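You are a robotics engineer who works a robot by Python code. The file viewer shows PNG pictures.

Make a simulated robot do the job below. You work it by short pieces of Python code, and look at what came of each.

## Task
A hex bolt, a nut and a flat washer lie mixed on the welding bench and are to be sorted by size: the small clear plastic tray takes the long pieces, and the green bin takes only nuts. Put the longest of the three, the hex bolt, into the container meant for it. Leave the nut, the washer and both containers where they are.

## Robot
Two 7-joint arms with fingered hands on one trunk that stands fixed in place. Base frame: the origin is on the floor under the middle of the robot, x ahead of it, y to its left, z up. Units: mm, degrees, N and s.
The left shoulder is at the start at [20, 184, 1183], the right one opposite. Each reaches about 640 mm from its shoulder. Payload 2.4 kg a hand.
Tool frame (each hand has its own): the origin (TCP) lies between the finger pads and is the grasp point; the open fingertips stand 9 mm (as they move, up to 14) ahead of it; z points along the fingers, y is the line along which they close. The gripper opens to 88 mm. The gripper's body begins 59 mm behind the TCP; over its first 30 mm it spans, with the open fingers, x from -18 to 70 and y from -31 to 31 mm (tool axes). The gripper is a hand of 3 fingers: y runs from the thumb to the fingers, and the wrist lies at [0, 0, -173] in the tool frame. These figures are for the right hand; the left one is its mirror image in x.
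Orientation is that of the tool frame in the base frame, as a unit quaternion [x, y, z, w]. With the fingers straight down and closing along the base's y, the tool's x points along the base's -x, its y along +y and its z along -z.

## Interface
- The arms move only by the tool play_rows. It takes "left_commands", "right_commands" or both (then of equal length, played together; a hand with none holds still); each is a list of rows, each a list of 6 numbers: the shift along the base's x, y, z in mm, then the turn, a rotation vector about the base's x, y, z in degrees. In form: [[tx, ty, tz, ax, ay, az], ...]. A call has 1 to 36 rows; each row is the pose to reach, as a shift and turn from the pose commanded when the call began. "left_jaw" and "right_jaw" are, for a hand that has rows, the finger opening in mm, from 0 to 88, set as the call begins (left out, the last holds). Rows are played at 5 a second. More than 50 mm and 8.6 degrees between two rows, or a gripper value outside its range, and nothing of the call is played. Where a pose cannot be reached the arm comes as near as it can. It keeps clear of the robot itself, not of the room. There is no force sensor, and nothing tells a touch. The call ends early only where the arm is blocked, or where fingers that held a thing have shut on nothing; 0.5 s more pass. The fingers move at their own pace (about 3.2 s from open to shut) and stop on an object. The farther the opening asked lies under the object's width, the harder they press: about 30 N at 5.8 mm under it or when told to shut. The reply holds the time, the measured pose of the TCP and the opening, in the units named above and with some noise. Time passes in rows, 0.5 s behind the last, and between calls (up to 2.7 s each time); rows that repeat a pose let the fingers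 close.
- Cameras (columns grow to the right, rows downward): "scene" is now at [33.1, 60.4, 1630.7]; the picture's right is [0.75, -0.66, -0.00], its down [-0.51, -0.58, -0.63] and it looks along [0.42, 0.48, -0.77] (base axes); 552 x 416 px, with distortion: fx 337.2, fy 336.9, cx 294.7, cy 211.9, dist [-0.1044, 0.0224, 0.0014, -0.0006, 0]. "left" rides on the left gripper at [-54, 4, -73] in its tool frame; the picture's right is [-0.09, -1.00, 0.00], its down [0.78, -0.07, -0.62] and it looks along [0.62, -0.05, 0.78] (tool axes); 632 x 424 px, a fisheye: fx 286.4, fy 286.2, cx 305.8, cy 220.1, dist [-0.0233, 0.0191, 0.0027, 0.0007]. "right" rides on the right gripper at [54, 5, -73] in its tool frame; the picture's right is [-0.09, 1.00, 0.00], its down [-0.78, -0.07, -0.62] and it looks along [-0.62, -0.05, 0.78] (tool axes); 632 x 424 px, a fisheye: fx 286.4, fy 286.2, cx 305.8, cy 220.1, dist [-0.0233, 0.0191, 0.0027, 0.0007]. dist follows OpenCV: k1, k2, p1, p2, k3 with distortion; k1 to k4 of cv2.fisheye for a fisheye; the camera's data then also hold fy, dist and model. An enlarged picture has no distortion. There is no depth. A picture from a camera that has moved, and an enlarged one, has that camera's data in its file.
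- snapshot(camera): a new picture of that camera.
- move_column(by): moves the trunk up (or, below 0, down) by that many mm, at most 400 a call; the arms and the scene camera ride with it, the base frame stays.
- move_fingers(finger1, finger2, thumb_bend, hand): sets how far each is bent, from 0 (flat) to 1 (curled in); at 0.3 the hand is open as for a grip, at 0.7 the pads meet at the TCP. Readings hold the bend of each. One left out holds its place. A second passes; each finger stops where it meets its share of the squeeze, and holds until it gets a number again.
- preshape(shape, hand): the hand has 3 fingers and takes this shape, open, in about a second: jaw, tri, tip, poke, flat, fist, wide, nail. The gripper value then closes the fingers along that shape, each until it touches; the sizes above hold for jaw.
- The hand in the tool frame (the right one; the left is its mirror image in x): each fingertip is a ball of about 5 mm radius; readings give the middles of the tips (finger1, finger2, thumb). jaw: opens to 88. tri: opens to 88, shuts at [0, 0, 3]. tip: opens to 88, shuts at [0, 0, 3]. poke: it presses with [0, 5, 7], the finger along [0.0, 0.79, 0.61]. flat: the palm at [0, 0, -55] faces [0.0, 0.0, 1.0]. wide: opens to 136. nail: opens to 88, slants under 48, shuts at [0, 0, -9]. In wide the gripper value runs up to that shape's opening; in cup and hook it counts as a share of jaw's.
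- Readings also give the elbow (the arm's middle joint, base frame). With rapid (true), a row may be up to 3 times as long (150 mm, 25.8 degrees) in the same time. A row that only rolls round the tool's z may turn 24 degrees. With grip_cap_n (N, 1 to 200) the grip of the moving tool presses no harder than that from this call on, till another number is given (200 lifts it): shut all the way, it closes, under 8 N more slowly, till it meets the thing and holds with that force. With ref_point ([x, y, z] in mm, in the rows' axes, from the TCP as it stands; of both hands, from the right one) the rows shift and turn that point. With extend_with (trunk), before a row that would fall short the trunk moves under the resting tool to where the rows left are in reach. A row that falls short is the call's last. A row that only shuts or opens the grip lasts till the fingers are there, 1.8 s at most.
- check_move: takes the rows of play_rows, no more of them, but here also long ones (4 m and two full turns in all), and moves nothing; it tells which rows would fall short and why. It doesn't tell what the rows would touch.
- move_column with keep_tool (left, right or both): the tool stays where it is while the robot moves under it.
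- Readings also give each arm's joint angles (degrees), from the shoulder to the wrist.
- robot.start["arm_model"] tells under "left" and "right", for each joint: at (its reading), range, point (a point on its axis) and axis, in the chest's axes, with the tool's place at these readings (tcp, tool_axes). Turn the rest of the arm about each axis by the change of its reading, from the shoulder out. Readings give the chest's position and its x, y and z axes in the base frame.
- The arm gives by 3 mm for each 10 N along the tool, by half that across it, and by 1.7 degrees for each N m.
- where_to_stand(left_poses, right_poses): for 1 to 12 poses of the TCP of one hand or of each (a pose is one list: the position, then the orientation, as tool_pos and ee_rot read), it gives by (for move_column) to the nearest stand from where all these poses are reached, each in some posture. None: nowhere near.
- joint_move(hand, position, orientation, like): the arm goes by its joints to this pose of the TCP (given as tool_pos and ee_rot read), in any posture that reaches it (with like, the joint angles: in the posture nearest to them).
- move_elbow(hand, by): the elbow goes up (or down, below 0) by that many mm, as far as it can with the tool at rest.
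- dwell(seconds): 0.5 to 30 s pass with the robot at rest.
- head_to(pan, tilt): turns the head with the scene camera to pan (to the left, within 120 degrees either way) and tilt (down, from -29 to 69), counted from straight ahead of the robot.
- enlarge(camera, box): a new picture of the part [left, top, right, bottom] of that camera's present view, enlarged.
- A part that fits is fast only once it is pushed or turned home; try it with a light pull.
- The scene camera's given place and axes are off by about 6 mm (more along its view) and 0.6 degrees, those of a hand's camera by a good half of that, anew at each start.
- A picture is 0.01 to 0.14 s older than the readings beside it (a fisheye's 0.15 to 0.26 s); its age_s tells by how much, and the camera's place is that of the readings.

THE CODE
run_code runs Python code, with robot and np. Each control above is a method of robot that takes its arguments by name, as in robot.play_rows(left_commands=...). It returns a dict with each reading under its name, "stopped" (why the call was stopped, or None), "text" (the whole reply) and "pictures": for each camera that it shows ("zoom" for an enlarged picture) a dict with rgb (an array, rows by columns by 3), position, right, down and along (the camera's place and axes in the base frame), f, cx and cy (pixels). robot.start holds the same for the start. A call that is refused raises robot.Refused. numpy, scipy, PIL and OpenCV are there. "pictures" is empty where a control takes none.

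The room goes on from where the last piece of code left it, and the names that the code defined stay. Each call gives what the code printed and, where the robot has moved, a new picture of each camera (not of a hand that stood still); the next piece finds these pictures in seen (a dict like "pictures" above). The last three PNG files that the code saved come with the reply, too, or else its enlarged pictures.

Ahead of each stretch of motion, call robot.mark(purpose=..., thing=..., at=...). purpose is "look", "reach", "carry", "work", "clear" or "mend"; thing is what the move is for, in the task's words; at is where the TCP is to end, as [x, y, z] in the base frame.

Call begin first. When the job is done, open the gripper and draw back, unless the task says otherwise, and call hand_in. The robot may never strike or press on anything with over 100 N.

Request:
begin()

```text
The code runs in /workdir/runs/start0.
time: 0.0
left_tool_pos: [300.3, 330.5, 1183.0]
left_ee_rot: [0.001, 1.0, 0.0, 0.0]
left_finger_gap: 87.9
left_shape: jaw
left_bend: [0.3, 0.3, 0.3]
left_fingertips: [[-8.3, 49.4, 2.9], [7.6, 49.0, 2.5], [0.0, -49.8, 2.6]]
left_joint angles: [160.6, 3.1, -32.6, 90.1, 8.2, -71.9, 55.5]
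left_elbow: [119.2, 213.9, 1399.7]
right_tool_pos: [275.0, 37.2, 1177.4]
right_ee_rot: [-0.001, 1.0, 0.0, 0.001]
right_finger_gap: 88.0
right_shape: jaw
right_bend: [0.3, 0.3, 0.3]
right_fingertips: [[8.1, 48.7, 4.0], [-7.8, 48.7, 4.4], [-0.1, -50.4, 2.9]]
right_joint angles: [150.3, -4.1, 55.9, 84.7, -22.9, -75.7, -31.2]
right_elbow: [148.1, -147.4, 1380.2]
trunk travel left (down, up): [-396.0, 434.0]
chest position: [1.2, -0.6, 1182.6]
chest axes: [[1.0, 0.0002, -0.0002], [-0.0002, 1.0, -0.0001], [0.0002, 0.0001, 1.0]]
head pan, tilt: [48.8, 50.7]
at 0 s; pictures: scene, right, left
```

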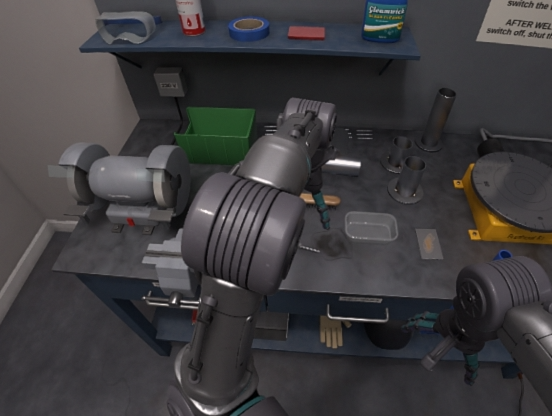

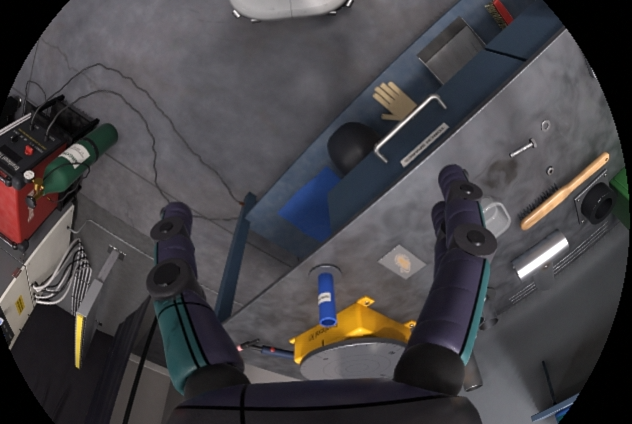

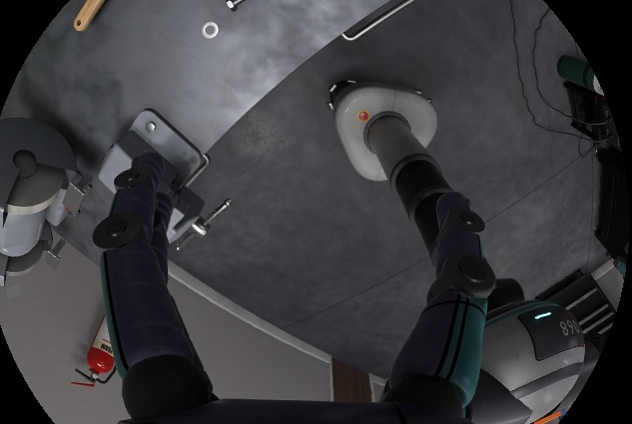

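```python
from PIL import Image
import cv2
S=robot.start
print(S.keys())
for k,p in S['pictures'].items():
    print(k,{a:b for a,b in p.items() if a!='rgb'})
print(S['arm_model'])
z1=robot.enlarge(camera='scene',box=[280,190,420,295])
z2=robot.enlarge(camera='right',box=[480,100,600,190])
z3=robot.enlarge(camera='left',box=[170,0,290,80])
for z in (z1,z2,z3):
    print({a:b for a,b in z['pictures']['zoom'].items() if a!='rgb'}, z['pictures']['zoom']['rgb'].shape)
```

```text
dict_keys(['stopped', 'text', 'time', 'left_tool_pos', 'left_ee_rot', 'left_finger_gap', 'left_shape', 'left_bend', 'left_fingertips', 'left_joint angles', 'left_elbow', 'right_tool_pos', 'right_ee_rot', 'right_finger_gap', 'right_shape', 'right_bend', 'right_fingertips', 'right_joint angles', 'right_elbow', 'trunk travel left (down, up)', 'chest position', 'chest axes', 'head pan, tilt', 'pictures', 'arm_model'])
scene {'position': array([  33.1,   60.4, 1630.7]), 'right': array([ 7.524e-01, -6.587e-01, -1.000e-04]), 'down': array([-0.5098, -0.5823, -0.6333]), 'along': array([ 0.4171,  0.4765, -0.7739]), 'f': 337.2, 'cx': 294.7, 'cy': 211.9, 'fy': 336.9, 'dist': array([-0.1044,  0.0224,  0.0014, -0.0006,  0.    ]), 'model': 'radial', 'age_s': 0.115}
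right {'position': array([ 219.7,   42.3, 1251.4]), 'right': array([8.400e-02, 9.965e-01, 5.000e-04]), 'down': array([ 0.779 , -0.066 ,  0.6236]), 'along': array([ 0.6214, -0.0521, -0.7818]), 'f': 286.4, 'cx': 305.8, 'cy': 220.1, 'fy': 286.2, 'dist': array([-0.0233,  0.0191,  0.0027,  0.0007]), 'model': 'fisheye', 'age_s': 0.194}
left {'position': array([ 356.3,  336.3, 1256. ]), 'right': array([ 8.560e-02, -9.963e-01,  8.000e-04]), 'down': array([-0.7796, -0.0665,  0.6228]), 'along': array([-0.6204, -0.054 , -0.7824]), 'f': 286.4, 'cx': 305.8, 'cy': 220.1, 'fy': 286.2, 'dist': array([-0.0233,  0.0191,  0.0027,  0.0007]), 'model': 'fisheye', 'age_s': 0.186}
{'left': {'at': [160.56, 3.15, -32.63, 90.15, 8.22, -71.9, 55.51], 'range': [[-66.0, 170.0], [-23.0, 147.0], [-147.0, 147.0], [2.0, 144.0], [-164.0, 164.0], [-115.0, 115.0], [-172.0, 172.0]], 'point': [[19.7, 123.1, 0.2], [19.7, 184.2, 0.3], [43.6, 188.1, 67.8], [119.7, 211.4, 217.4], [183.8, 250.9, 220.2], [301.5, 331.8, 173.6], [301.5, 331.8, 118.6]], 'axis': [[0.0, -1.0, -0.0001], [-0.9431, 0.0, 0.3325], [-0.332, -0.0548, -0.9417], [-0.5239, 0.8409, 0.1358], [-0.7835, -0.5383, 0.3103], [0.5663, -0.8242, 0.0001], [-0.0003, -0.0001, 1.0]], 'slides': [False, False, False, False, False, False, False], 'tcp': [301.5, 331.8, 0.5], 'tool_axes': [[-1.0, -0.0001, -0.0003], [-0.0001, 1.0, 0.0001], [0.0003, 0.0001, -1.0]]}, 'right': {'at': [150.34, -4.07, 55.89, 84.66, -22.86, -75.66, -31.24], 'range': [[-66.0, 170.0], [-23.0, 147.0], [-147.0, 147.0], [2.0, 144.0], [-164.0, 164.0], [-115.0, 115.0], [-172.0, 172.0]], 'point': [[19.7, -123.3, 0.2], [19.7, -184.4, 0.2], [55.2, -179.4, 62.4], [149.8, -145.8, 199.0], [197.0, -87.4, 205.0], [272.4, 37.0, 168.0], [272.6, 37.0, 113.0]], 'axis': [[0.0, -1.0, -0.0001], [0.869, 0.0001,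 -0.4947], [0.4935, 0.0709, 0.8669], [-0.7392, 0.5593, 0.3751], [0.5022, 0.8289, -0.2463], [0.8555, -0.5178, 0.0016], [0.0021, 0.0005, -1.0]], 'slides': [False, False, False, False, False, False, False], 'tcp': [272.8, 37.1, -5.1], 'tool_axes': [[-1.0, -0.0009, -0.0021], [-0.0009, 1.0, 0.0004], [0.0021, 0.0005, -1.0]]}}
{'position': array([  33.1,   60.4, 1630.7]), 'right': array([ 7.524e-01, -6.587e-01, -1.000e-04]), 'down': array([-0.5098, -0.5823, -0.6333]), 'along': array([ 0.4171,  0.4765, -0.7739]), 'f': 1304.0, 'cx': 57.1, 'cy': 87.7, 'age_s': 0.115} (417, 552, 3)
{'position': array([ 219.7,   42.3, 1251.4]), 'right': array([8.400e-02, 9.965e-01, 5.000e-04]), 'down': array([ 0.779 , -0.066 ,  0.6236]), 'along': array([ 0.6214, -0.0521, -0.7818]), 'f': 561.1, 'cx': -395.8, 'cy': 560.1, 'age_s': 0.194} (632, 632, 3)
{'position': array([ 356.3,  336.3, 1256. ]), 'right': array([ 8.560e-02, -9.963e-01,  8.000e-04]), 'down': array([-0.7796, -0.0665,  0.6228]), 'along': array([-0.6204, -0.054 , -0.7824]), 'f': 1033.8, 'cx': 694.2, 'cy': 1156.0, 'age_s': 0.186} (632, 632, 3)
at 0 s; pictures: 002_zoom.png, 003_zoom.png, 004_zoom.png
```

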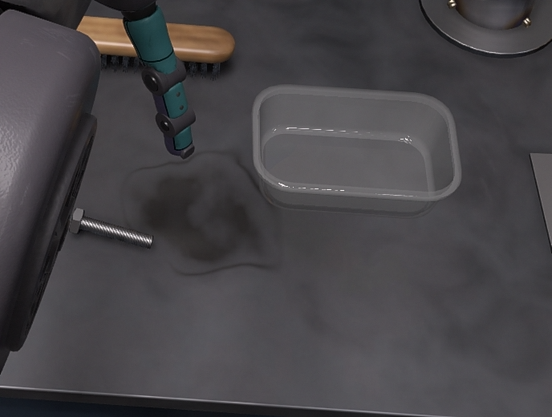

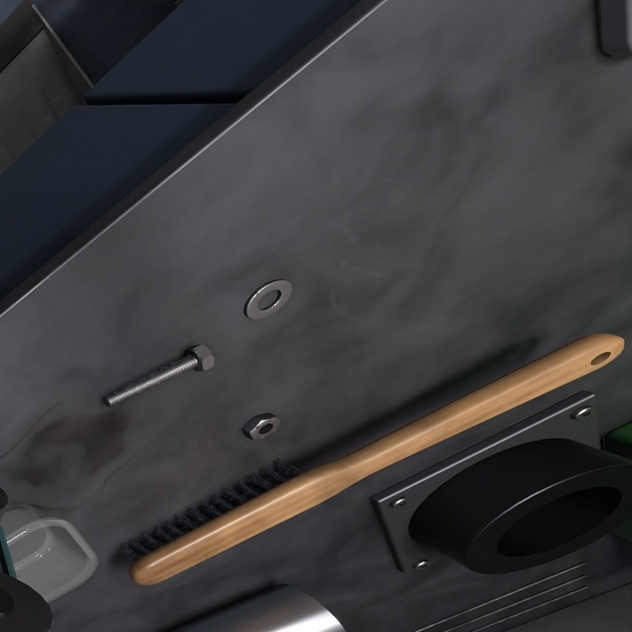

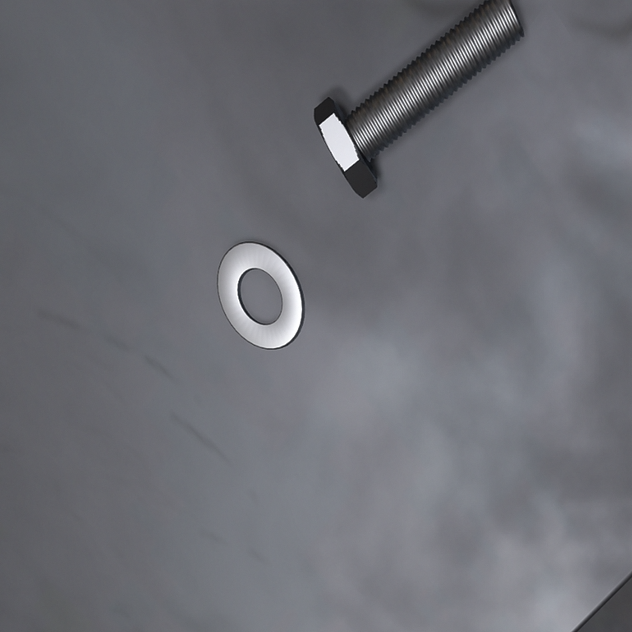

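```python
def ray(p,u,v):
    if p.get('model')=='fisheye':
        K=np.array([[p['f'],0,p['cx']],[0,p['fy'],p['cy']],[0,0,1]])
        x,y=cv2.fisheye.undistortPoints(np.array([[[u,v]]],float),K,np.array(p['dist']))[0,0]
    elif p.get('model')=='radial':
        K=np.array([[p['f'],0,p['cx']],[0,p['fy'],p['cy']],[0,0,1]])
        x,y=cv2.undistortPoints(np.array([[[u,v]]],float),K,np.array(p['dist']))[0,0]
    else:
        x,y=(u-p['cx'])/p['f'],(v-p['cy'])/p['f']
    d=p['along']+x*p['right']+y*p['down']
    return np.array(p['position']),d/np.linalg.norm(d)
def tri(*rs):
    A=np.zeros((3,3));b=np.zeros(3)
    for o,d in rs:
        M=np.eye(3)-np.outer(d,d);A+=M;b+=M@o
    X=np.linalg.solve(A,b)
    return X.round(1),[round(float(np.linalg.norm(np.cross(X-o,d))),1) for o,d in rs]
def onz(r,z):
    o,d=r;return (o+d*(z-o[2])/d[2]).round(1)
Z1,Z2,Z3=[z['pictures']['zoom'] for z in (z1,z2,z3)]
print('washer',tri(ray(Z2,268,299),ray(Z3,261,295)))
print('head',tri(ray(Z2,201,358),ray(Z3,346,147),ray(Z1,77,221)))
print('tip',tri(ray(Z2,107,402),ray(Z3,510,14),ray(Z1,152,241)))
z4=robot.enlarge(camera='scene',box=[335,200,410,256])
z5=robot.enlarge(camera='right',box=[465,185,525,245])
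z6=robot.enlarge(camera='right',box=[500,120,560,180])
```

```text
washer (array([352.4, 464.8, 859.3]), [1.9, 1.9])
head (array([383.8, 435.3, 863.2]), [3.7, 4.2, 5.7])
tip (array([413.3, 390.2, 859.5]), [3.1, 3.9, 5.3])
at 0 s; pictures: 005_zoom.png, 006_zoom.png, 007_zoom.png
```

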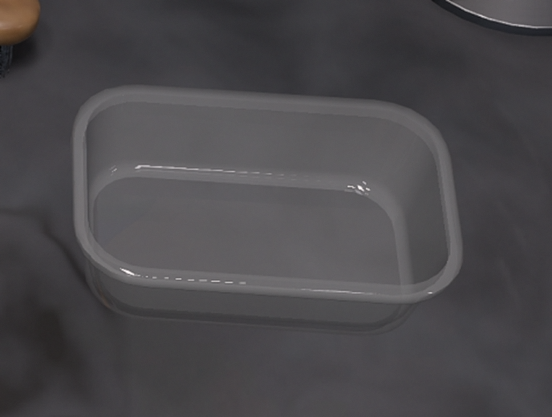

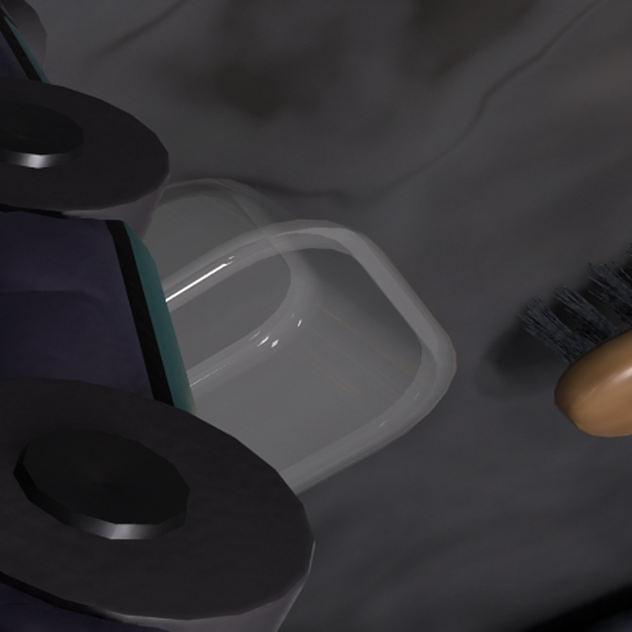

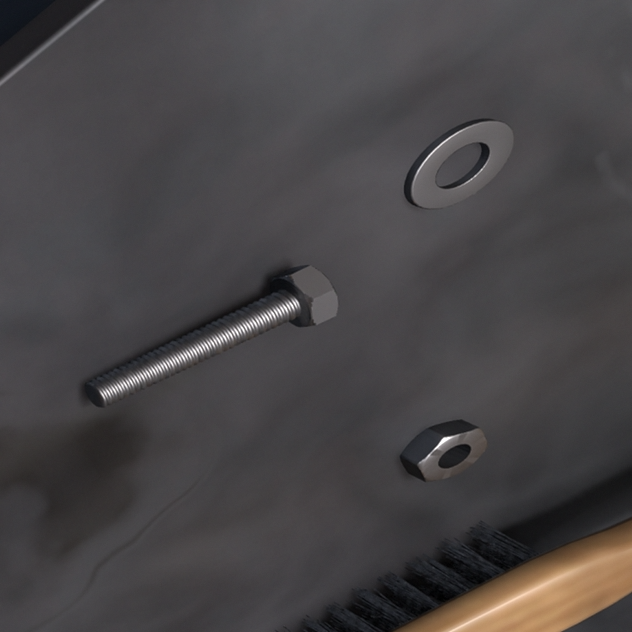

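```python
Z4,Z5,Z6=[z['pictures']['zoom'] for z in (z4,z5,z6)]
for z in (885,895,905):
    print(z,[onz(ray(Z4,u,v),z) for u,v in [(82,82),(437,104),(465,303),(70,275)]])
print('bottom',[onz(ray(Z4,u,v),857) for u,v in [(95,170),(400,190),(415,335),(90,310)]])
print('corner far-left',tri(ray(Z4,90,100),ray(Z5,452,365)))
print('corner near-left',tri(ray(Z4,93,260),ray(Z5,338,225)))
print('nut',onz(ray(Z6,447,452),862))
for nm,Z,a,b in [('r',Z6,(312,295),(95,393)),('l',Z3,(346,147),(510,14)),('s',Z1,(77,221),(152,241))]:
    A=onz(ray(Z,*a),865);B=onz(ray(Z,*b),861);print(nm,A,B,np.linalg.norm(A-B),np.degrees(np.arctan2(*(B-A)[1::-1])))
print('brush',onz(ray(Z2,140,570),885),onz(ray(Z2,615,350),875), tri(ray(Z2,133,575),ray(Z1,236,45)))
z7=robot.enlarge(camera='left',box=[210,0,270,30])
print({a:b for a,b in z7['pictures']['zoom'].items() if a!='rgb'})
```

```text
885 [array([549.7, 425.3, 885. ]), array([646.9, 325.2, 885. ]), array([578.8, 259. , 885. ]), array([478., 364., 885.])]
895 [array([542.8, 420.4, 895. ]), array([638.7, 321.7, 895. ]), array([571.5, 256.3, 895. ]), array([472. , 359.9, 895. ])]
905 [array([535.9, 415.5, 905. ]), array([630.5, 318.1, 905. ]), array([564.1, 253.6, 905. ]), array([466. , 355.8, 905. ])]
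bottom [array([539.6, 404.1, 857. ]), array([623.6, 317.2, 857. ]), array([573.1, 269.8, 857. ]), array([488.5, 359. , 857. ])]
corner far-left (array([530.3, 406.9, 905.9]), [0.6, 0.6])
corner near-left (array([471.5, 349.2, 918.5]), [2.3, 2.3])
nut [444.1 517.2 862. ]
r [384.7 439.5 865. ] [413.5 392.1 861. ] 55.60755344375437 -58.717346318360306
l [387.7 433.7 865. ] [416.9 389.2 861. ] 53.374994145198734 -56.72792449206805
s [376.8 431.9 865. ] [406.8 387.1 861. ] 54.065145889010566 -56.19204008995805
brush [560.  469.6 885. ] [398.2 698.2 875. ] (array([558.5, 457.3, 892.9]), [0.6, 0.6])
{'position': array([ 356.3,  336.3, 1256. ]), 'right': array([ 8.560e-02, -9.963e-01,  8.000e-04]), 'down': array([-0.7796, -0.0665,  0.6228]), 'along': array([-0.6204, -0.054 , -0.7824]), 'f': 2115.9, 'cx': 948.3, 'cy': 2247.1, 'age_s': 0.186}
at 0 s; pictures: 008_zoom.png
```

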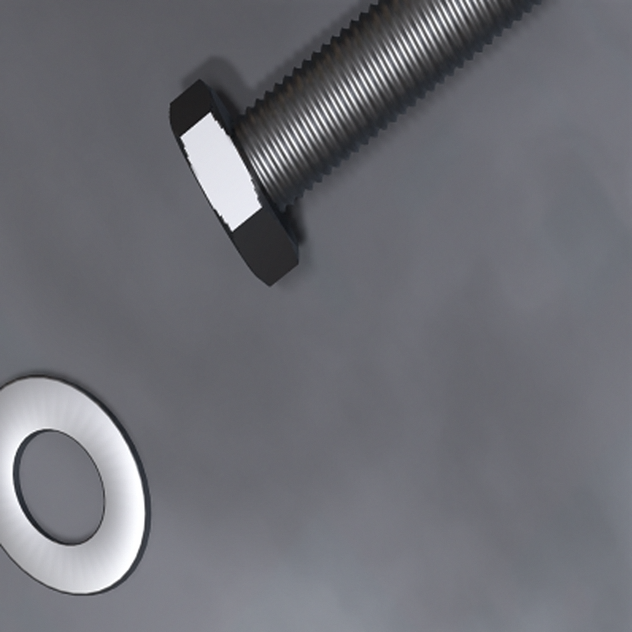

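```python
from scipy.spatial.transform import Rotation as Ro
AM=S['arm_model']['left']
def fk(q):
    R=np.eye(3);t=np.zeros(3);pts=[]
    for i in range(7):
        p=np.array(AM['point'][i]);a=np.array(AM['axis'][i]);a/=np.linalg.norm(a)
        pts.append(R@p+t)
        Ri=Ro.from_rotvec(a*np.radians(q[i]-AM['at'][i])).as_matrix()
        t=t+R@(p-Ri@p);R=R@Ri
    return R@np.array(AM['tcp'])+t,R@np.array(AM['tool_axes']).T,np.array(pts)
for e in (2,10,15,20,25,30,40,50):
    q=list(AM['at']);q[3]=e
    _,_,P=fk(q);print(e,np.linalg.norm(P[5]-P[1]).round(1))
R0=Ro.from_quat([0,1,0,0])
Rg=Ro.from_euler('z',-57,degrees=True)*R0
print(robot.where_to_stand(left_poses=[[396,418,858]+list(Rg.as_quat()),[396,418,950]+list(Rg.as_quat())])['text'])
for tilt in (0,20,25,30,35,40):
    d=np.radians(10)
    Rp=Ro.from_rotvec(np.radians(tilt)*np.array([np.sin(d),-np.cos(d),0]))*Ro.from_euler('z',-20,degrees=True)*R0
    w=np.array([553,336,875])+Rp.apply([0,0,-173])
    print(tilt,w.round(),np.hypot(w[0]-20,w[1]-184).round(),robot.where_to_stand(left_poses=[[553,336,875]+list(Rp.as_quat())])['text'])
# finger geometry in tool frame
L=S['pictures']['left'];T=np.array(S['left_tool_pos']);RT=Ro.from_quat(S['left_ee_rot'])
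def tool_on_x(p,u,v,x,T,RT):
    o,d=ray(p,u,v);o=RT.inv().apply(o-T);d=RT.inv().apply(d)
    return (o+d*(x-o[0])/d[0]).round(1)
for u,v,x in [(452,196,0),(466,222,-8),(476,273,-9),(135,176,-16),(118,229,-17)]:
    print(tool_on_x(L,u,v,x,T,RT))
z8=robot.enlarge(camera='scene',box=[395,285,515,395])
```

```text
2 460.8
10 462.8
15 462.9
20 462.1
25 460.5
30 457.9
40 450.3
50 439.2
by: None
0 [ 553.  336. 1048.] 554.0 by: None
20 [ 495.  326. 1038.] 495.0 by: None
25 [ 481.  323. 1032.] 482.0 by: None
30 [ 468.  321. 1025.] 468.0 by: None
35 [ 455.  319. 1017.] 456.0 by: None
40 [ 443.  317. 1008.] 444.0 by: None
[  0.  -62.8  21.4]
[ -8.  -51.5  -7.7]
[ -9.  -43.  -31.1]
[-16.   53.5  -7. ]
[-17.   44.8 -31.7]
at 0 s; pictures: scene, 016_zoom.png
```

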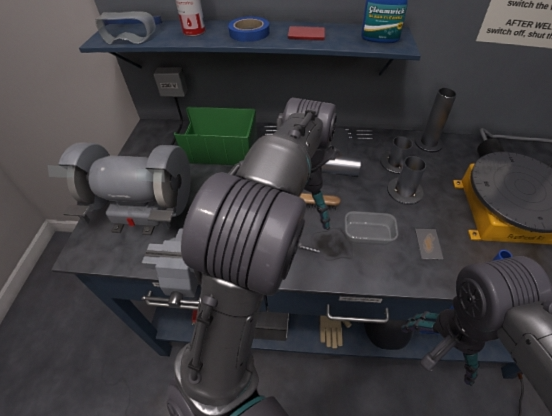

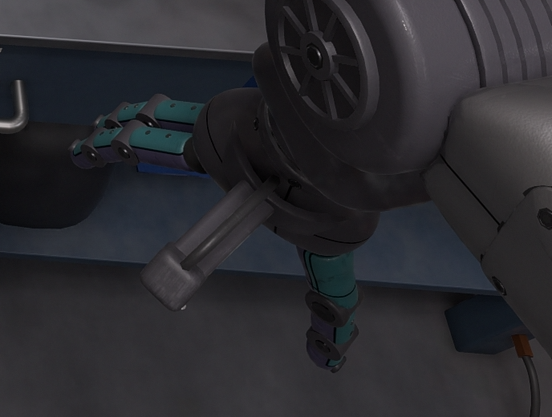

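```python
def lean(tilt,dirdeg):
    d=np.radians(dirdeg);return Ro.from_rotvec(np.radians(tilt)*np.array([np.sin(d),-np.cos(d),0]))
def yaw(a): return Ro.from_euler('z',a,degrees=True)
def wts(p,R):
    w=np.array(p)+R.apply([0,0,-173])
    return w.round(),np.hypot(w[0]-20,w[1]-184).round(),robot.where_to_stand(left_poses=[[float(x) for x in p]+[float(x) for x in R.as_quat()]])['text']
print(wts([300,330,1183],R0))
print(wts([300,330,858],R0))
print(wts([350,380,858],Rg))
print(wts([380,400,858],Rg))
for t in (0,5,10,15,20): print(t,wts([396,418,858],lean(t,33)*Rg))
for t in (35,40,45,50,55,60): print(t,wts([553,336,875],lean(t,16)*yaw(-20)*R0))
print(robot.check_move(left_commands=[[96,88,-170,0,0,-57]])['text'])
print(robot.check_move(left_commands=[[96,88,-325,0,0,-57]])['text'])
```

```text
(array([ 300.,  330., 1356.]), np.float64(316.0), 'by: 0.0')
(array([ 300.,  330., 1031.]), np.float64(316.0), 'by: 0.0')
(array([ 350.,  380., 1031.]), np.float64(384.0), 'by: -100.0')
(array([ 380.,  400., 1031.]), np.float64(420.0), 'by: -100.0')
0 (array([ 396.,  418., 1031.]), np.float64(443.0), 'by: None')
5 (array([ 383.,  410., 1030.]), np.float64(428.0), 'by: -100.0')
10 (array([ 371.,  402., 1028.]), np.float64(413.0), 'by: -100.0')
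15 (array([ 358.,  394., 1025.]), np.float64(398.0), 'by: -100.0')
20 (array([ 346.,  386., 1021.]), np.float64(384.0), 'by: -100.0')
35 (array([ 458.,  309., 1017.]), np.float64(455.0), 'by: None')
40 (array([ 446.,  305., 1008.]), np.float64(443.0), 'by: None')
45 (array([435., 302., 997.]), np.float64(432.0), 'by: -200.0')
50 (array([426., 299., 986.]), np.float64(422.0), 'by: -200.0')
55 (array([417., 297., 974.]), np.float64(413.0), 'by: -200.0')
60 (array([409., 295., 962.]), np.float64(404.0), 'by: -200.0')
every row is in reach
left fingertips at the last pose, as now bent (base frame): [[443.0, 440.0, 1010.0], [435.0, 453.0, 1010.0], [356.0, 393.0, 1010.0]]
left hand would fall short: row 1 (row 1: the arm is stretched; short by 11.0 mm and 2.0 degrees; the last pose is in reach with the trunk moved by -50.0 mm; with extend_with the robot looks for a place from which the rows are in reach)
left fingertips at the last pose, as now bent (base frame): [[443.0, 440.0, 855.0], [435.0, 453.0, 855.0], [356.0, 393.0, 855.0]]
at 0 s; pictures: scene
```

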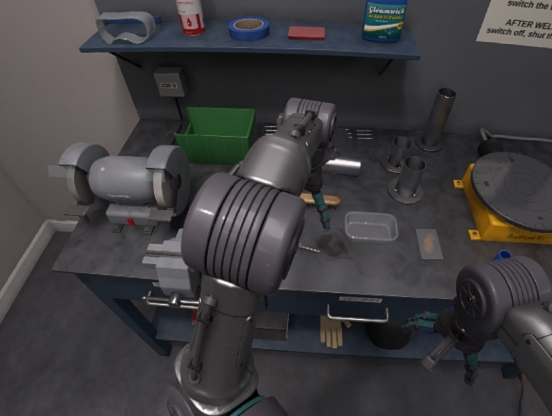

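```python
T0=np.array(S['left_tool_pos'])
def row_to(p,R,Tc,Rc):
    return [float(x) for x in np.r_[np.array(p)-Tc,np.degrees((R*Rc.inv()).as_rotvec())]]
for t in (28,30,32,34,36,38):
    R=lean(t,16)*yaw(-20)*R0;p=np.array([553,336,875+150])
    w=p+R.apply([0,0,-173])
    print(t,np.linalg.norm(w-[20,184,1183]).round(1),robot.check_move(left_commands=[row_to([396,418,1008],Rg,T0,R0),row_to(p,R,T0,R0)])['text'].split('\n')[0])
for z in (858,900,940,960,980):
    p=np.array([396,418,z+150]);w=p+[0,0,173]
    print(z,np.linalg.norm(w-[20,184,1183]).round(1),robot.check_move(left_commands=[row_to(p,Rg,T0,R0)])['text'].split('\n')[0])
```

```text
28 473.1 left hand would fall short: row 2 (row 2: the arm is stretched; short by 41.0 mm and 11.0 degrees; no clear posture reaches the last pose from here; it does with the tool turned by [12.0, -27.0, 2.0] degrees about the base axes; with extend_with the robot looks for a place from which the rows are in reach)
30 467.8 left hand would fall short: row 2 (row 2: the arm is stretched; short by 21.0 mm and 5.0 degrees; no clear posture reaches the last pose from here; it does with the tool turned by [12.0, -27.0, 2.0] degrees about the base axes; with extend_with the robot looks for a place from which the rows are in reach)
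32 462.7 every row is in reach
34 457.7 every row is in reach
36 452.9 every row is in reach
38 448.3 every row is in reach
858 442.9 every row is in reach
900 444.7 every row is in reach
940 450.0 every row is in reach
960 454.0 every row is in reach
980 458.8 every row is in reach
at 0 s; pictures: scene
```

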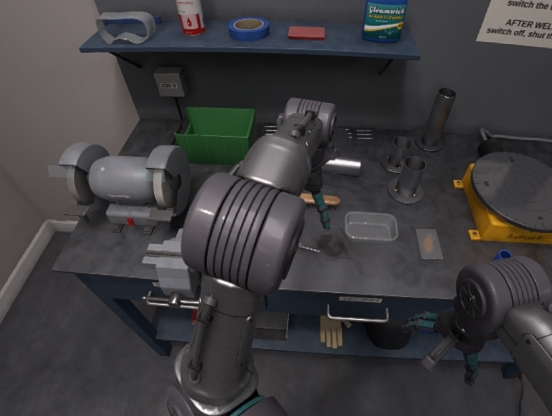

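```python
robot.mark(purpose="reach",thing="hex bolt",at=[396,418,860])
r=robot.move_column(by=-150);print(r['text'])
r=robot.preshape(shape='nail',hand='left');print(r['text'])
```

```text
time: 2.3
left_tool_pos: [302.4, 332.3, 1035.1]
left_ee_rot: [0.001, 1.0, 0.0, 0.0]
left_finger_gap: 87.9
left_shape: jaw
left_bend: [0.3, 0.3, 0.3]
left_fingertips: [[-8.3, 49.4, 2.9], [7.6, 49.0, 2.5], [0.0, -49.8, 2.6]]
left_joint angles: [160.5, 3.0, -32.8, 89.9, 8.4, -72.2, 55.4]
left_elbow: [121.1, 210.8, 1251.7]
right_tool_pos: [272.5, 37.8, 1027.4]
right_ee_rot: [-0.001, 1.0, 0.0, 0.001]
right_finger_gap: 88.0
right_shape: jaw
right_bend: [0.3, 0.3, 0.3]
right_fingertips: [[8.1, 48.7, 4.0], [-7.8, 48.7, 4.4], [-0.1, -50.4, 2.9]]
right_joint angles: [150.4, -4.2, 55.8, 84.5, -22.7, -75.7, -31.4]
right_elbow: [152.6, -146.3, 1233.3]
trunk travel left (down, up): [-246.0, 584.0]
chest position: [0.6, -0.7, 1033.1]
chest axes: [[1.0, 0.0, -0.0002], [0.0, 1.0, -0.0001], [0.0002, 0.0001, 1.0]]
head pan, tilt: [48.8, 50.7]
time: 3.2
left_tool_pos: [301.7, 331.9, 1033.1]
left_ee_rot: [0.001, 1.0, 0.0, 0.0]
left_finger_gap: 87.9
left_shape: nail
left_bend: [0.3, 0.3, 0.3]
left_fingertips: [[-8.3, 49.4, 2.9], [7.6, 49.0, 2.5], [0.0, -49.8, 2.6]]
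left_joint angles: [160.5, 3.0, -32.7, 90.0, 8.4, -72.1, 55.4]
left_elbow: [121.1, 210.8, 1251.7]
right_tool_pos: [273.0, 36.8, 1027.2]
right_ee_rot: [-0.001, 1.0, 0.0, 0.001]
right_finger_gap: 88.0
right_shape: jaw
right_bend: [0.3, 0.3, 0.3]
right_fingertips: [[8.1, 48.7, 4.0], [-7.8, 48.7, 4.4], [-0.1, -50.4, 2.9]]
right_joint angles: [150.4, -4.2, 55.8, 84.6, -22.7, -75.6, -31.3]
right_elbow: [152.6, -146.3, 1233.3]
trunk travel left (down, up): [-246.0, 584.0]
chest position: [0.6, -0.7, 1033.1]
chest axes: [[1.0, 0.0, -0.0002], [0.0, 1.0, -0.0001], [0.0002, 0.0001, 1.0]]
head pan, tilt: [48.8, 50.7]
at 3 s; pictures: scene, right, left
```

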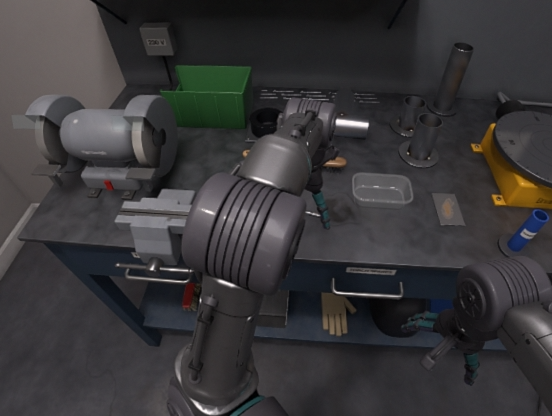

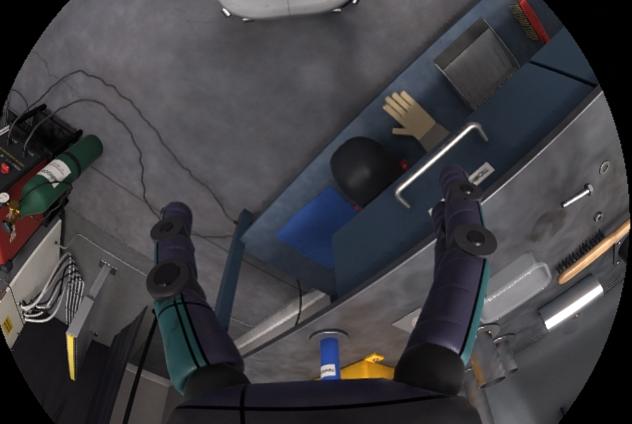

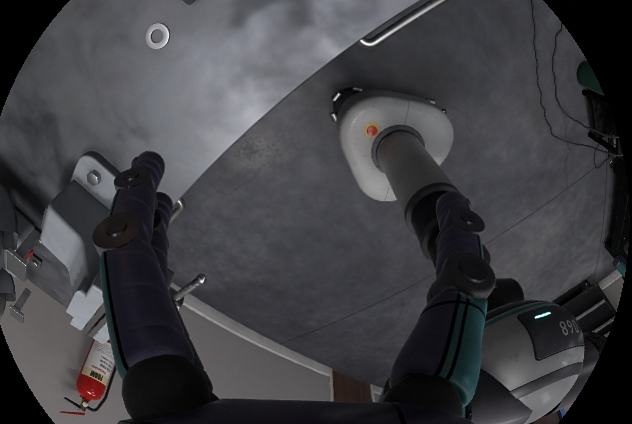

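```python
def enl(c,b): return robot.enlarge(camera=c,box=b)['pictures']['zoom']
Y1=enl('scene',[343,160,423,220])
Y2=enl('right',[475,245,560,330])
Y3=enl('left',[130,0,200,70])
for Y in (Y1,Y2,Y3): print({a:b for a,b in Y.items() if a!='rgb'})
```

```text
{'position': array([  33.1,   60.4, 1480.7]), 'right': array([ 7.523e-01, -6.588e-01, -1.000e-04]), 'down': array([-0.51  , -0.5822, -0.6333]), 'along': array([ 0.4172,  0.4764, -0.7739]), 'f': 2262.3, 'cx': -325.1, 'cy': 358.8, 'age_s': 0.137}
{'position': array([ 219.8,   41.7, 1101.2]), 'right': array([8.530e-02, 9.964e-01, 1.000e-04]), 'down': array([ 0.7801, -0.0668,  0.6221]), 'along': array([ 0.6198, -0.053 , -0.7829]), 'f': 958.8, 'cx': -650.3, 'cy': -9.5, 'age_s': 0.183}
{'position': array([ 356.3,  337.4, 1107.5]), 'right': array([ 8.590e-02, -9.963e-01,  3.000e-04]), 'down': array([-0.7807, -0.0672,  0.6214]), 'along': array([-0.6191, -0.0536, -0.7835]), 'f': 1121.3, 'cx': 1086.8, 'cy': 1322.5, 'age_s': 0.175}
at 3 s; pictures: 051_zoom.png, 052_zoom.png, 053_zoom.png
```

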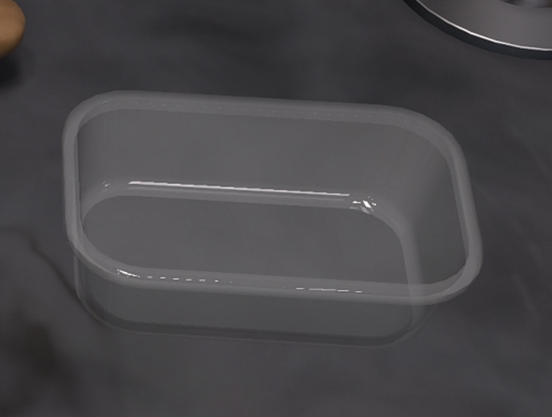

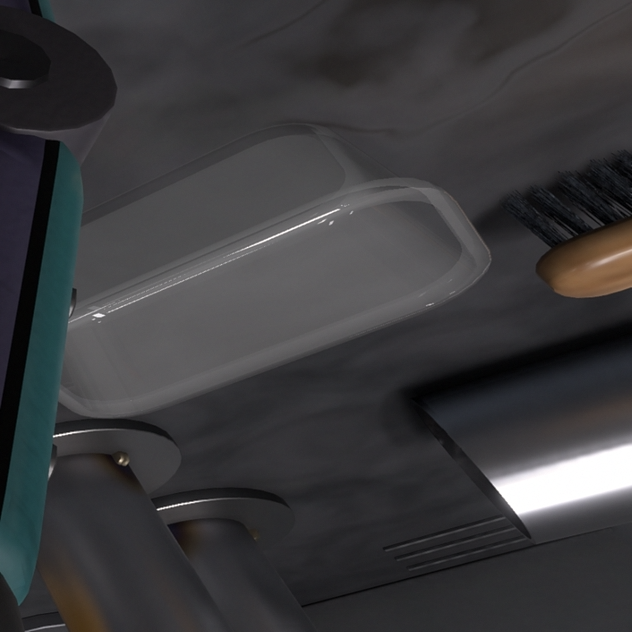

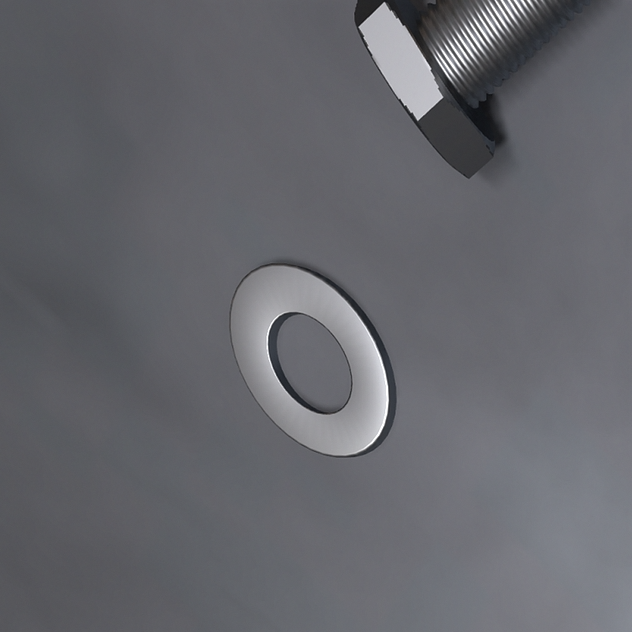

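```python
print('washer',tri(ray(Z2,268,299),ray(Z3,261,295),ray(Y3,310,361)), tri(ray(Z3,261,295),ray(Y3,310,361)))
def cur(r): return np.array(r['left_tool_pos']),Ro.from_quat(r['left_ee_rot'])
def ease(n):
    s=np.arange(1,n+1)/n;return 3*s**2-2*s**3
Tc,Rc=cur(r)
goal=np.array(row_to([399,415,915],Rg,Tc,Rc))
rows=[[float(x) for x in goal*s] for s in ease(11)]
c=robot.check_move(left_commands=rows);print(c['text'])
if 'every row' in c['text']:
    robot.mark(purpose="reach",thing="hex bolt",at=[399,415,860])
    r=robot.play_rows(left_commands=rows,left_jaw=22);print(r['text'])
```

```text
washer (array([353.3, 466.7, 858.3]), [2.2, 2.4, 2.3]) (array([354.5, 457.3, 880.2]), [0.2, 0.2])
every row is in reach
left fingertips at the last pose, as now bent (base frame): [[444.0, 435.0, 912.0], [436.0, 448.0, 912.0], [357.0, 388.0, 912.0]]
time: 5.9
left_tool_pos: [400.4, 415.8, 914.2]
left_ee_rot: [0.478, 0.878, -0.003, -0.001]
left_finger_gap: 21.3
left_shape: nail
left_bend: [0.66, 0.66, 0.43]
left_fingertips: [[-7.7, 15.9, -9.6], [8.1, 15.8, -9.1], [0.6, -17.0, -8.4]]
left_joint angles: [121.8, 28.7, -12.4, 42.8, -4.0, -75.1, 3.1]
left_elbow: [209.3, 303.6, 1119.1]
right_tool_pos: [273.0, 36.8, 1027.1]
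right_ee_rot: [-0.001, 1.0, 0.0, 0.001]
right_finger_gap: 88.0
right_shape: jaw
right_bend: [0.3, 0.3, 0.3]
right_fingertips: [[8.1, 48.7, 4.0], [-7.8, 48.7, 4.4], [-0.1, -50.4, 2.9]]
right_joint angles: [150.4, -4.2, 55.8, 84.6, -22.7, -75.6, -31.3]
right_elbow: [152.6, -146.3, 1233.3]
left joints allow a turn about the tool's z of: [190.0, -180.0]
trunk travel left (down, up): [-246.0, 584.0]
chest position: [0.6, -0.7, 1033.1]
chest axes: [[1.0, 0.0, -0.0002], [0.0, 1.0, -0.0001], [0.0002, 0.0001, 1.0]]
head pan, tilt: [48.8, 50.7]
at 6 s; pictures: scene, left
```

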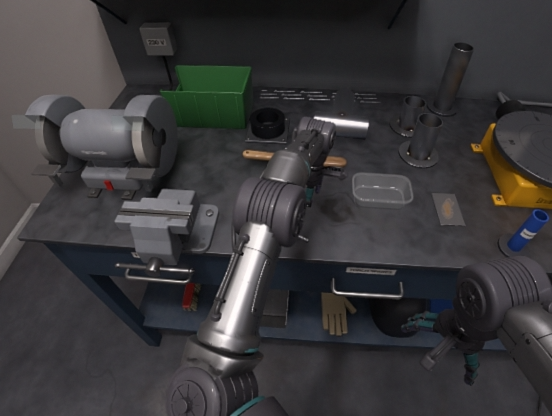

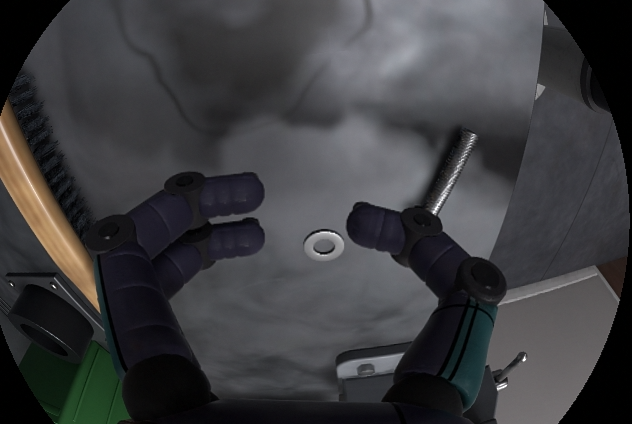

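```python
P1=robot.snapshot(camera='left')['pictures']['left']
P2=robot.snapshot(camera='right')['pictures']['right']
X1=enl('left',[370,110,530,270])
X2=enl('scene',[270,205,350,265])
Image.fromarray(np.vstack([P1['rgb'],P2['rgb']])).save('a.png');Image.fromarray(X1['rgb']).save('b.png');Image.fromarray(X2['rgb']).save('c.png')
print('washer',tri(ray(Z3,261,295),ray(Y3,310,361),ray(P1,323.5,244.5)))
print(onz(ray(P1,470,135),861),onz(ray(P1,430,210),864))
```

```text
washer (array([354. , 459.9, 870. ]), [0.7, 2.5, 3.2])
[335.  355.6 861. ] [317.2 401.9 864. ]
at 6 s; pictures: a.png, b.png, c.png
```

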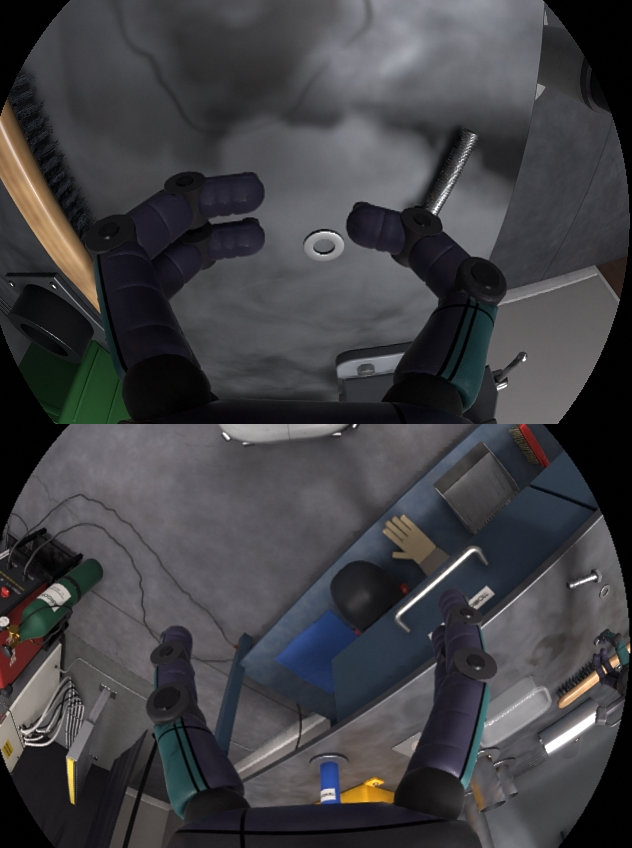

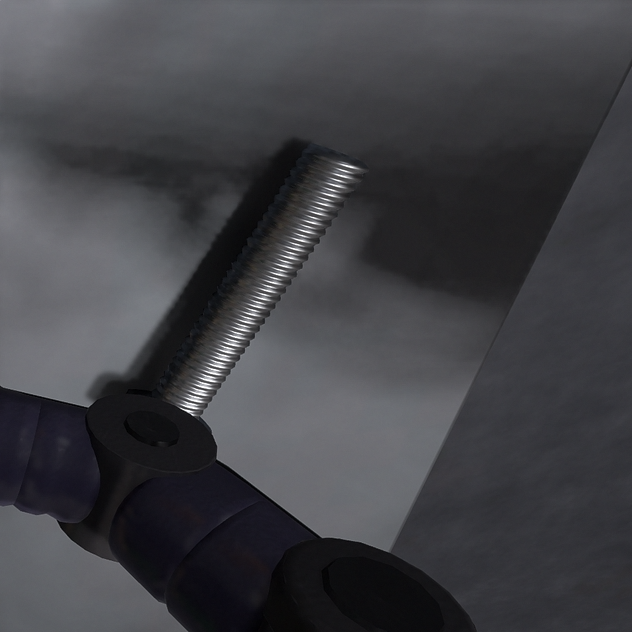

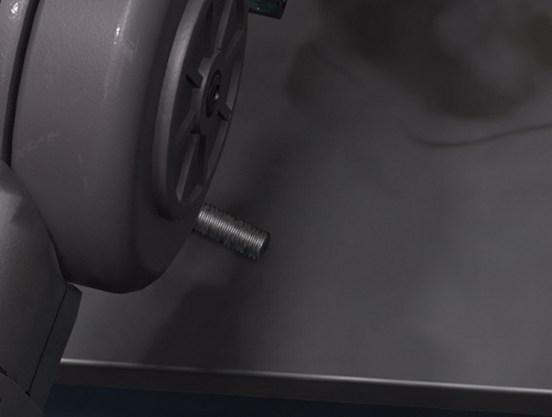

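```python
X3=enl('right',[555,125,625,195])
X4=enl('left',[225,145,385,305])
X5=enl('right',[572,195,632,255])
for Y in (X3,X4,X5): print({a:b for a,b in Y.items() if a!='rgb'})
```

```text
{'position': array([ 219.8,   41.8, 1101.1]), 'right': array([ 0.0853,  0.9964, -0.    ]), 'down': array([ 0.7801, -0.0667,  0.622 ]), 'along': array([ 0.6197, -0.0531, -0.783 ]), 'f': 312.3, 'cx': -38.0, 'cy': 669.7, 'age_s': 0.193}
{'position': array([431.7, 373.3, 988.9]), 'right': array([-0.7909, -0.6118,  0.0049]), 'down': array([-0.4752,  0.6194,  0.6249]), 'along': array([-0.3854,  0.492 , -0.7807]), 'f': 1064.3, 'cx': 319.2, 'cy': 295.2, 'age_s': 0.185}
{'position': array([ 219.8,   41.8, 1101.1]), 'right': array([ 0.0853,  0.9964, -0.    ]), 'down': array([ 0.7801, -0.0667,  0.622 ]), 'along': array([ 0.6197, -0.0531, -0.783 ]), 'f': 147.4, 'cx': 315.8, 'cy': 315.8, 'age_s': 0.193}
at 6 s; pictures: 061_zoom.png, 062_zoom.png, 063_zoom.png
```

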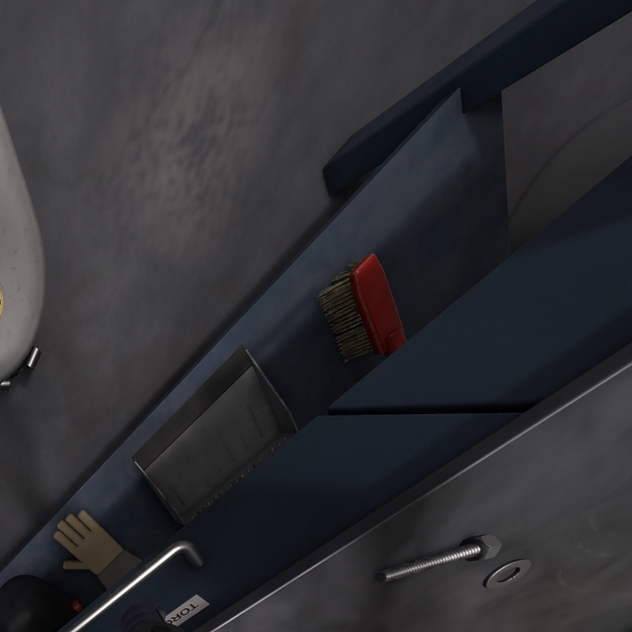

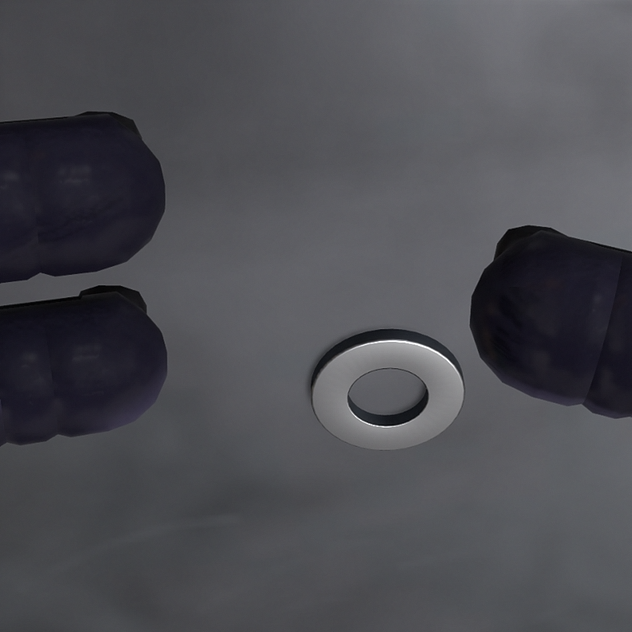

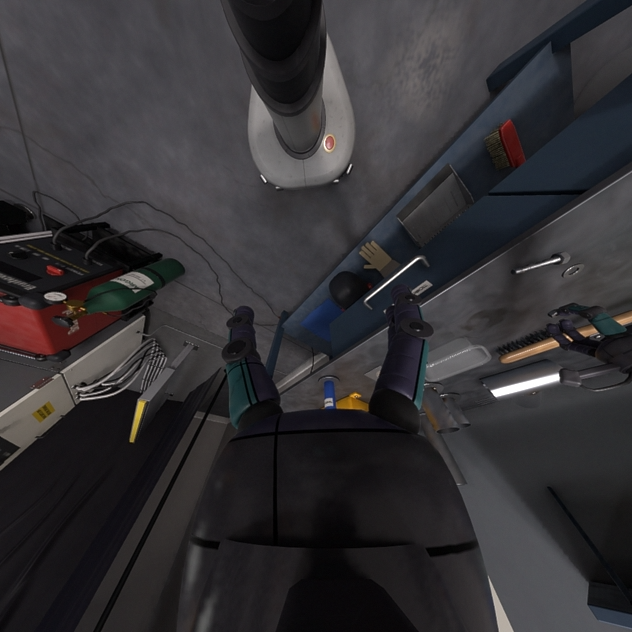

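```python
def proj(p,X):
    X=np.atleast_2d(X)-p['position'];c=np.c_[X@p['right'],X@p['down'],X@p['along']]
    if p.get('model')=='fisheye':
        rr=np.hypot(c[:,0],c[:,1]);th=np.arctan2(rr,c[:,2]);k=p['dist']
        td=th*(1+k[0]*th**2+k[1]*th**4+k[2]*th**6+k[3]*th**8)
        return np.c_[p['cx']+p['f']*td*c[:,0]/rr,p['cy']+p['fy']*td*c[:,1]/rr]
    if p.get('model')=='radial':
        K=np.array([[p['f'],0,p['cx']],[0,p['fy'],p['cy']],[0,0,1]])
        return cv2.projectPoints(c,np.zeros(3),np.zeros(3),K,np.array(p['dist']))[0][:,0]
    return np.c_[p['cx']+p['f']*c[:,0]/c[:,2],p['cy']+p['f']*c[:,1]/c[:,2]]
Tc,Rc=cur(r)
tips=Tc+Rc.apply(r['left_fingertips'])
print(proj(X4,tips).round(), Rc.inv().apply(X4['position']-Tc))
X6=enl('right',[565,140,612,180])
X7=enl('left',[325,335,405,415])
X8=enl('scene',[185,195,245,240])
for Y in (X6,X7,X8): print({a:b for a,b in Y.items() if a!='rgb'})
import os;print(sorted(os.listdir('.'))[:80])
```

```text
[[ 90. 206.]
 [102. 361.]
 [508. 312.]] [-52.76665266   2.75715275 -74.65995229]
{'position': array([ 219.8,   41.8, 1101.1]), 'right': array([ 0.0853,  0.9964, -0.    ]), 'down': array([ 0.7801, -0.0667,  0.622 ]), 'along': array([ 0.6197, -0.0531, -0.783 ]), 'f': 1057.1, 'cx': -1370.9, 'cy': 684.2, 'age_s': 0.193}
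{'position': array([431.7, 373.3, 988.9]), 'right': array([-0.7909, -0.6118,  0.0049]), 'down': array([-0.4752,  0.6194,  0.6249]), 'along': array([-0.3854,  0.492 , -0.7807]), 'f': 1450.7, 'cx': -54.1, 'cy': -619.8, 'age_s': 0.185}
{'position': array([  33.1,   60.4, 1480.7]), 'right': array([ 7.523e-01, -6.588e-01, -1.000e-04]), 'down': array([-0.5099, -0.5822, -0.6333]), 'along': array([ 0.4172,  0.4764, -0.7739]), 'f': 3044.8, 'cx': 1001.5, 'cy': 157.7, 'age_s': 0.114}
['.link', '.mark', '.new', '.shown', 'a.png', 'b.png', 'c.png', 'now.json', 'pics', 'printed.txt']
at 6 s; pictures: 064_zoom.png, 065_zoom.png, 066_zoom.png
```

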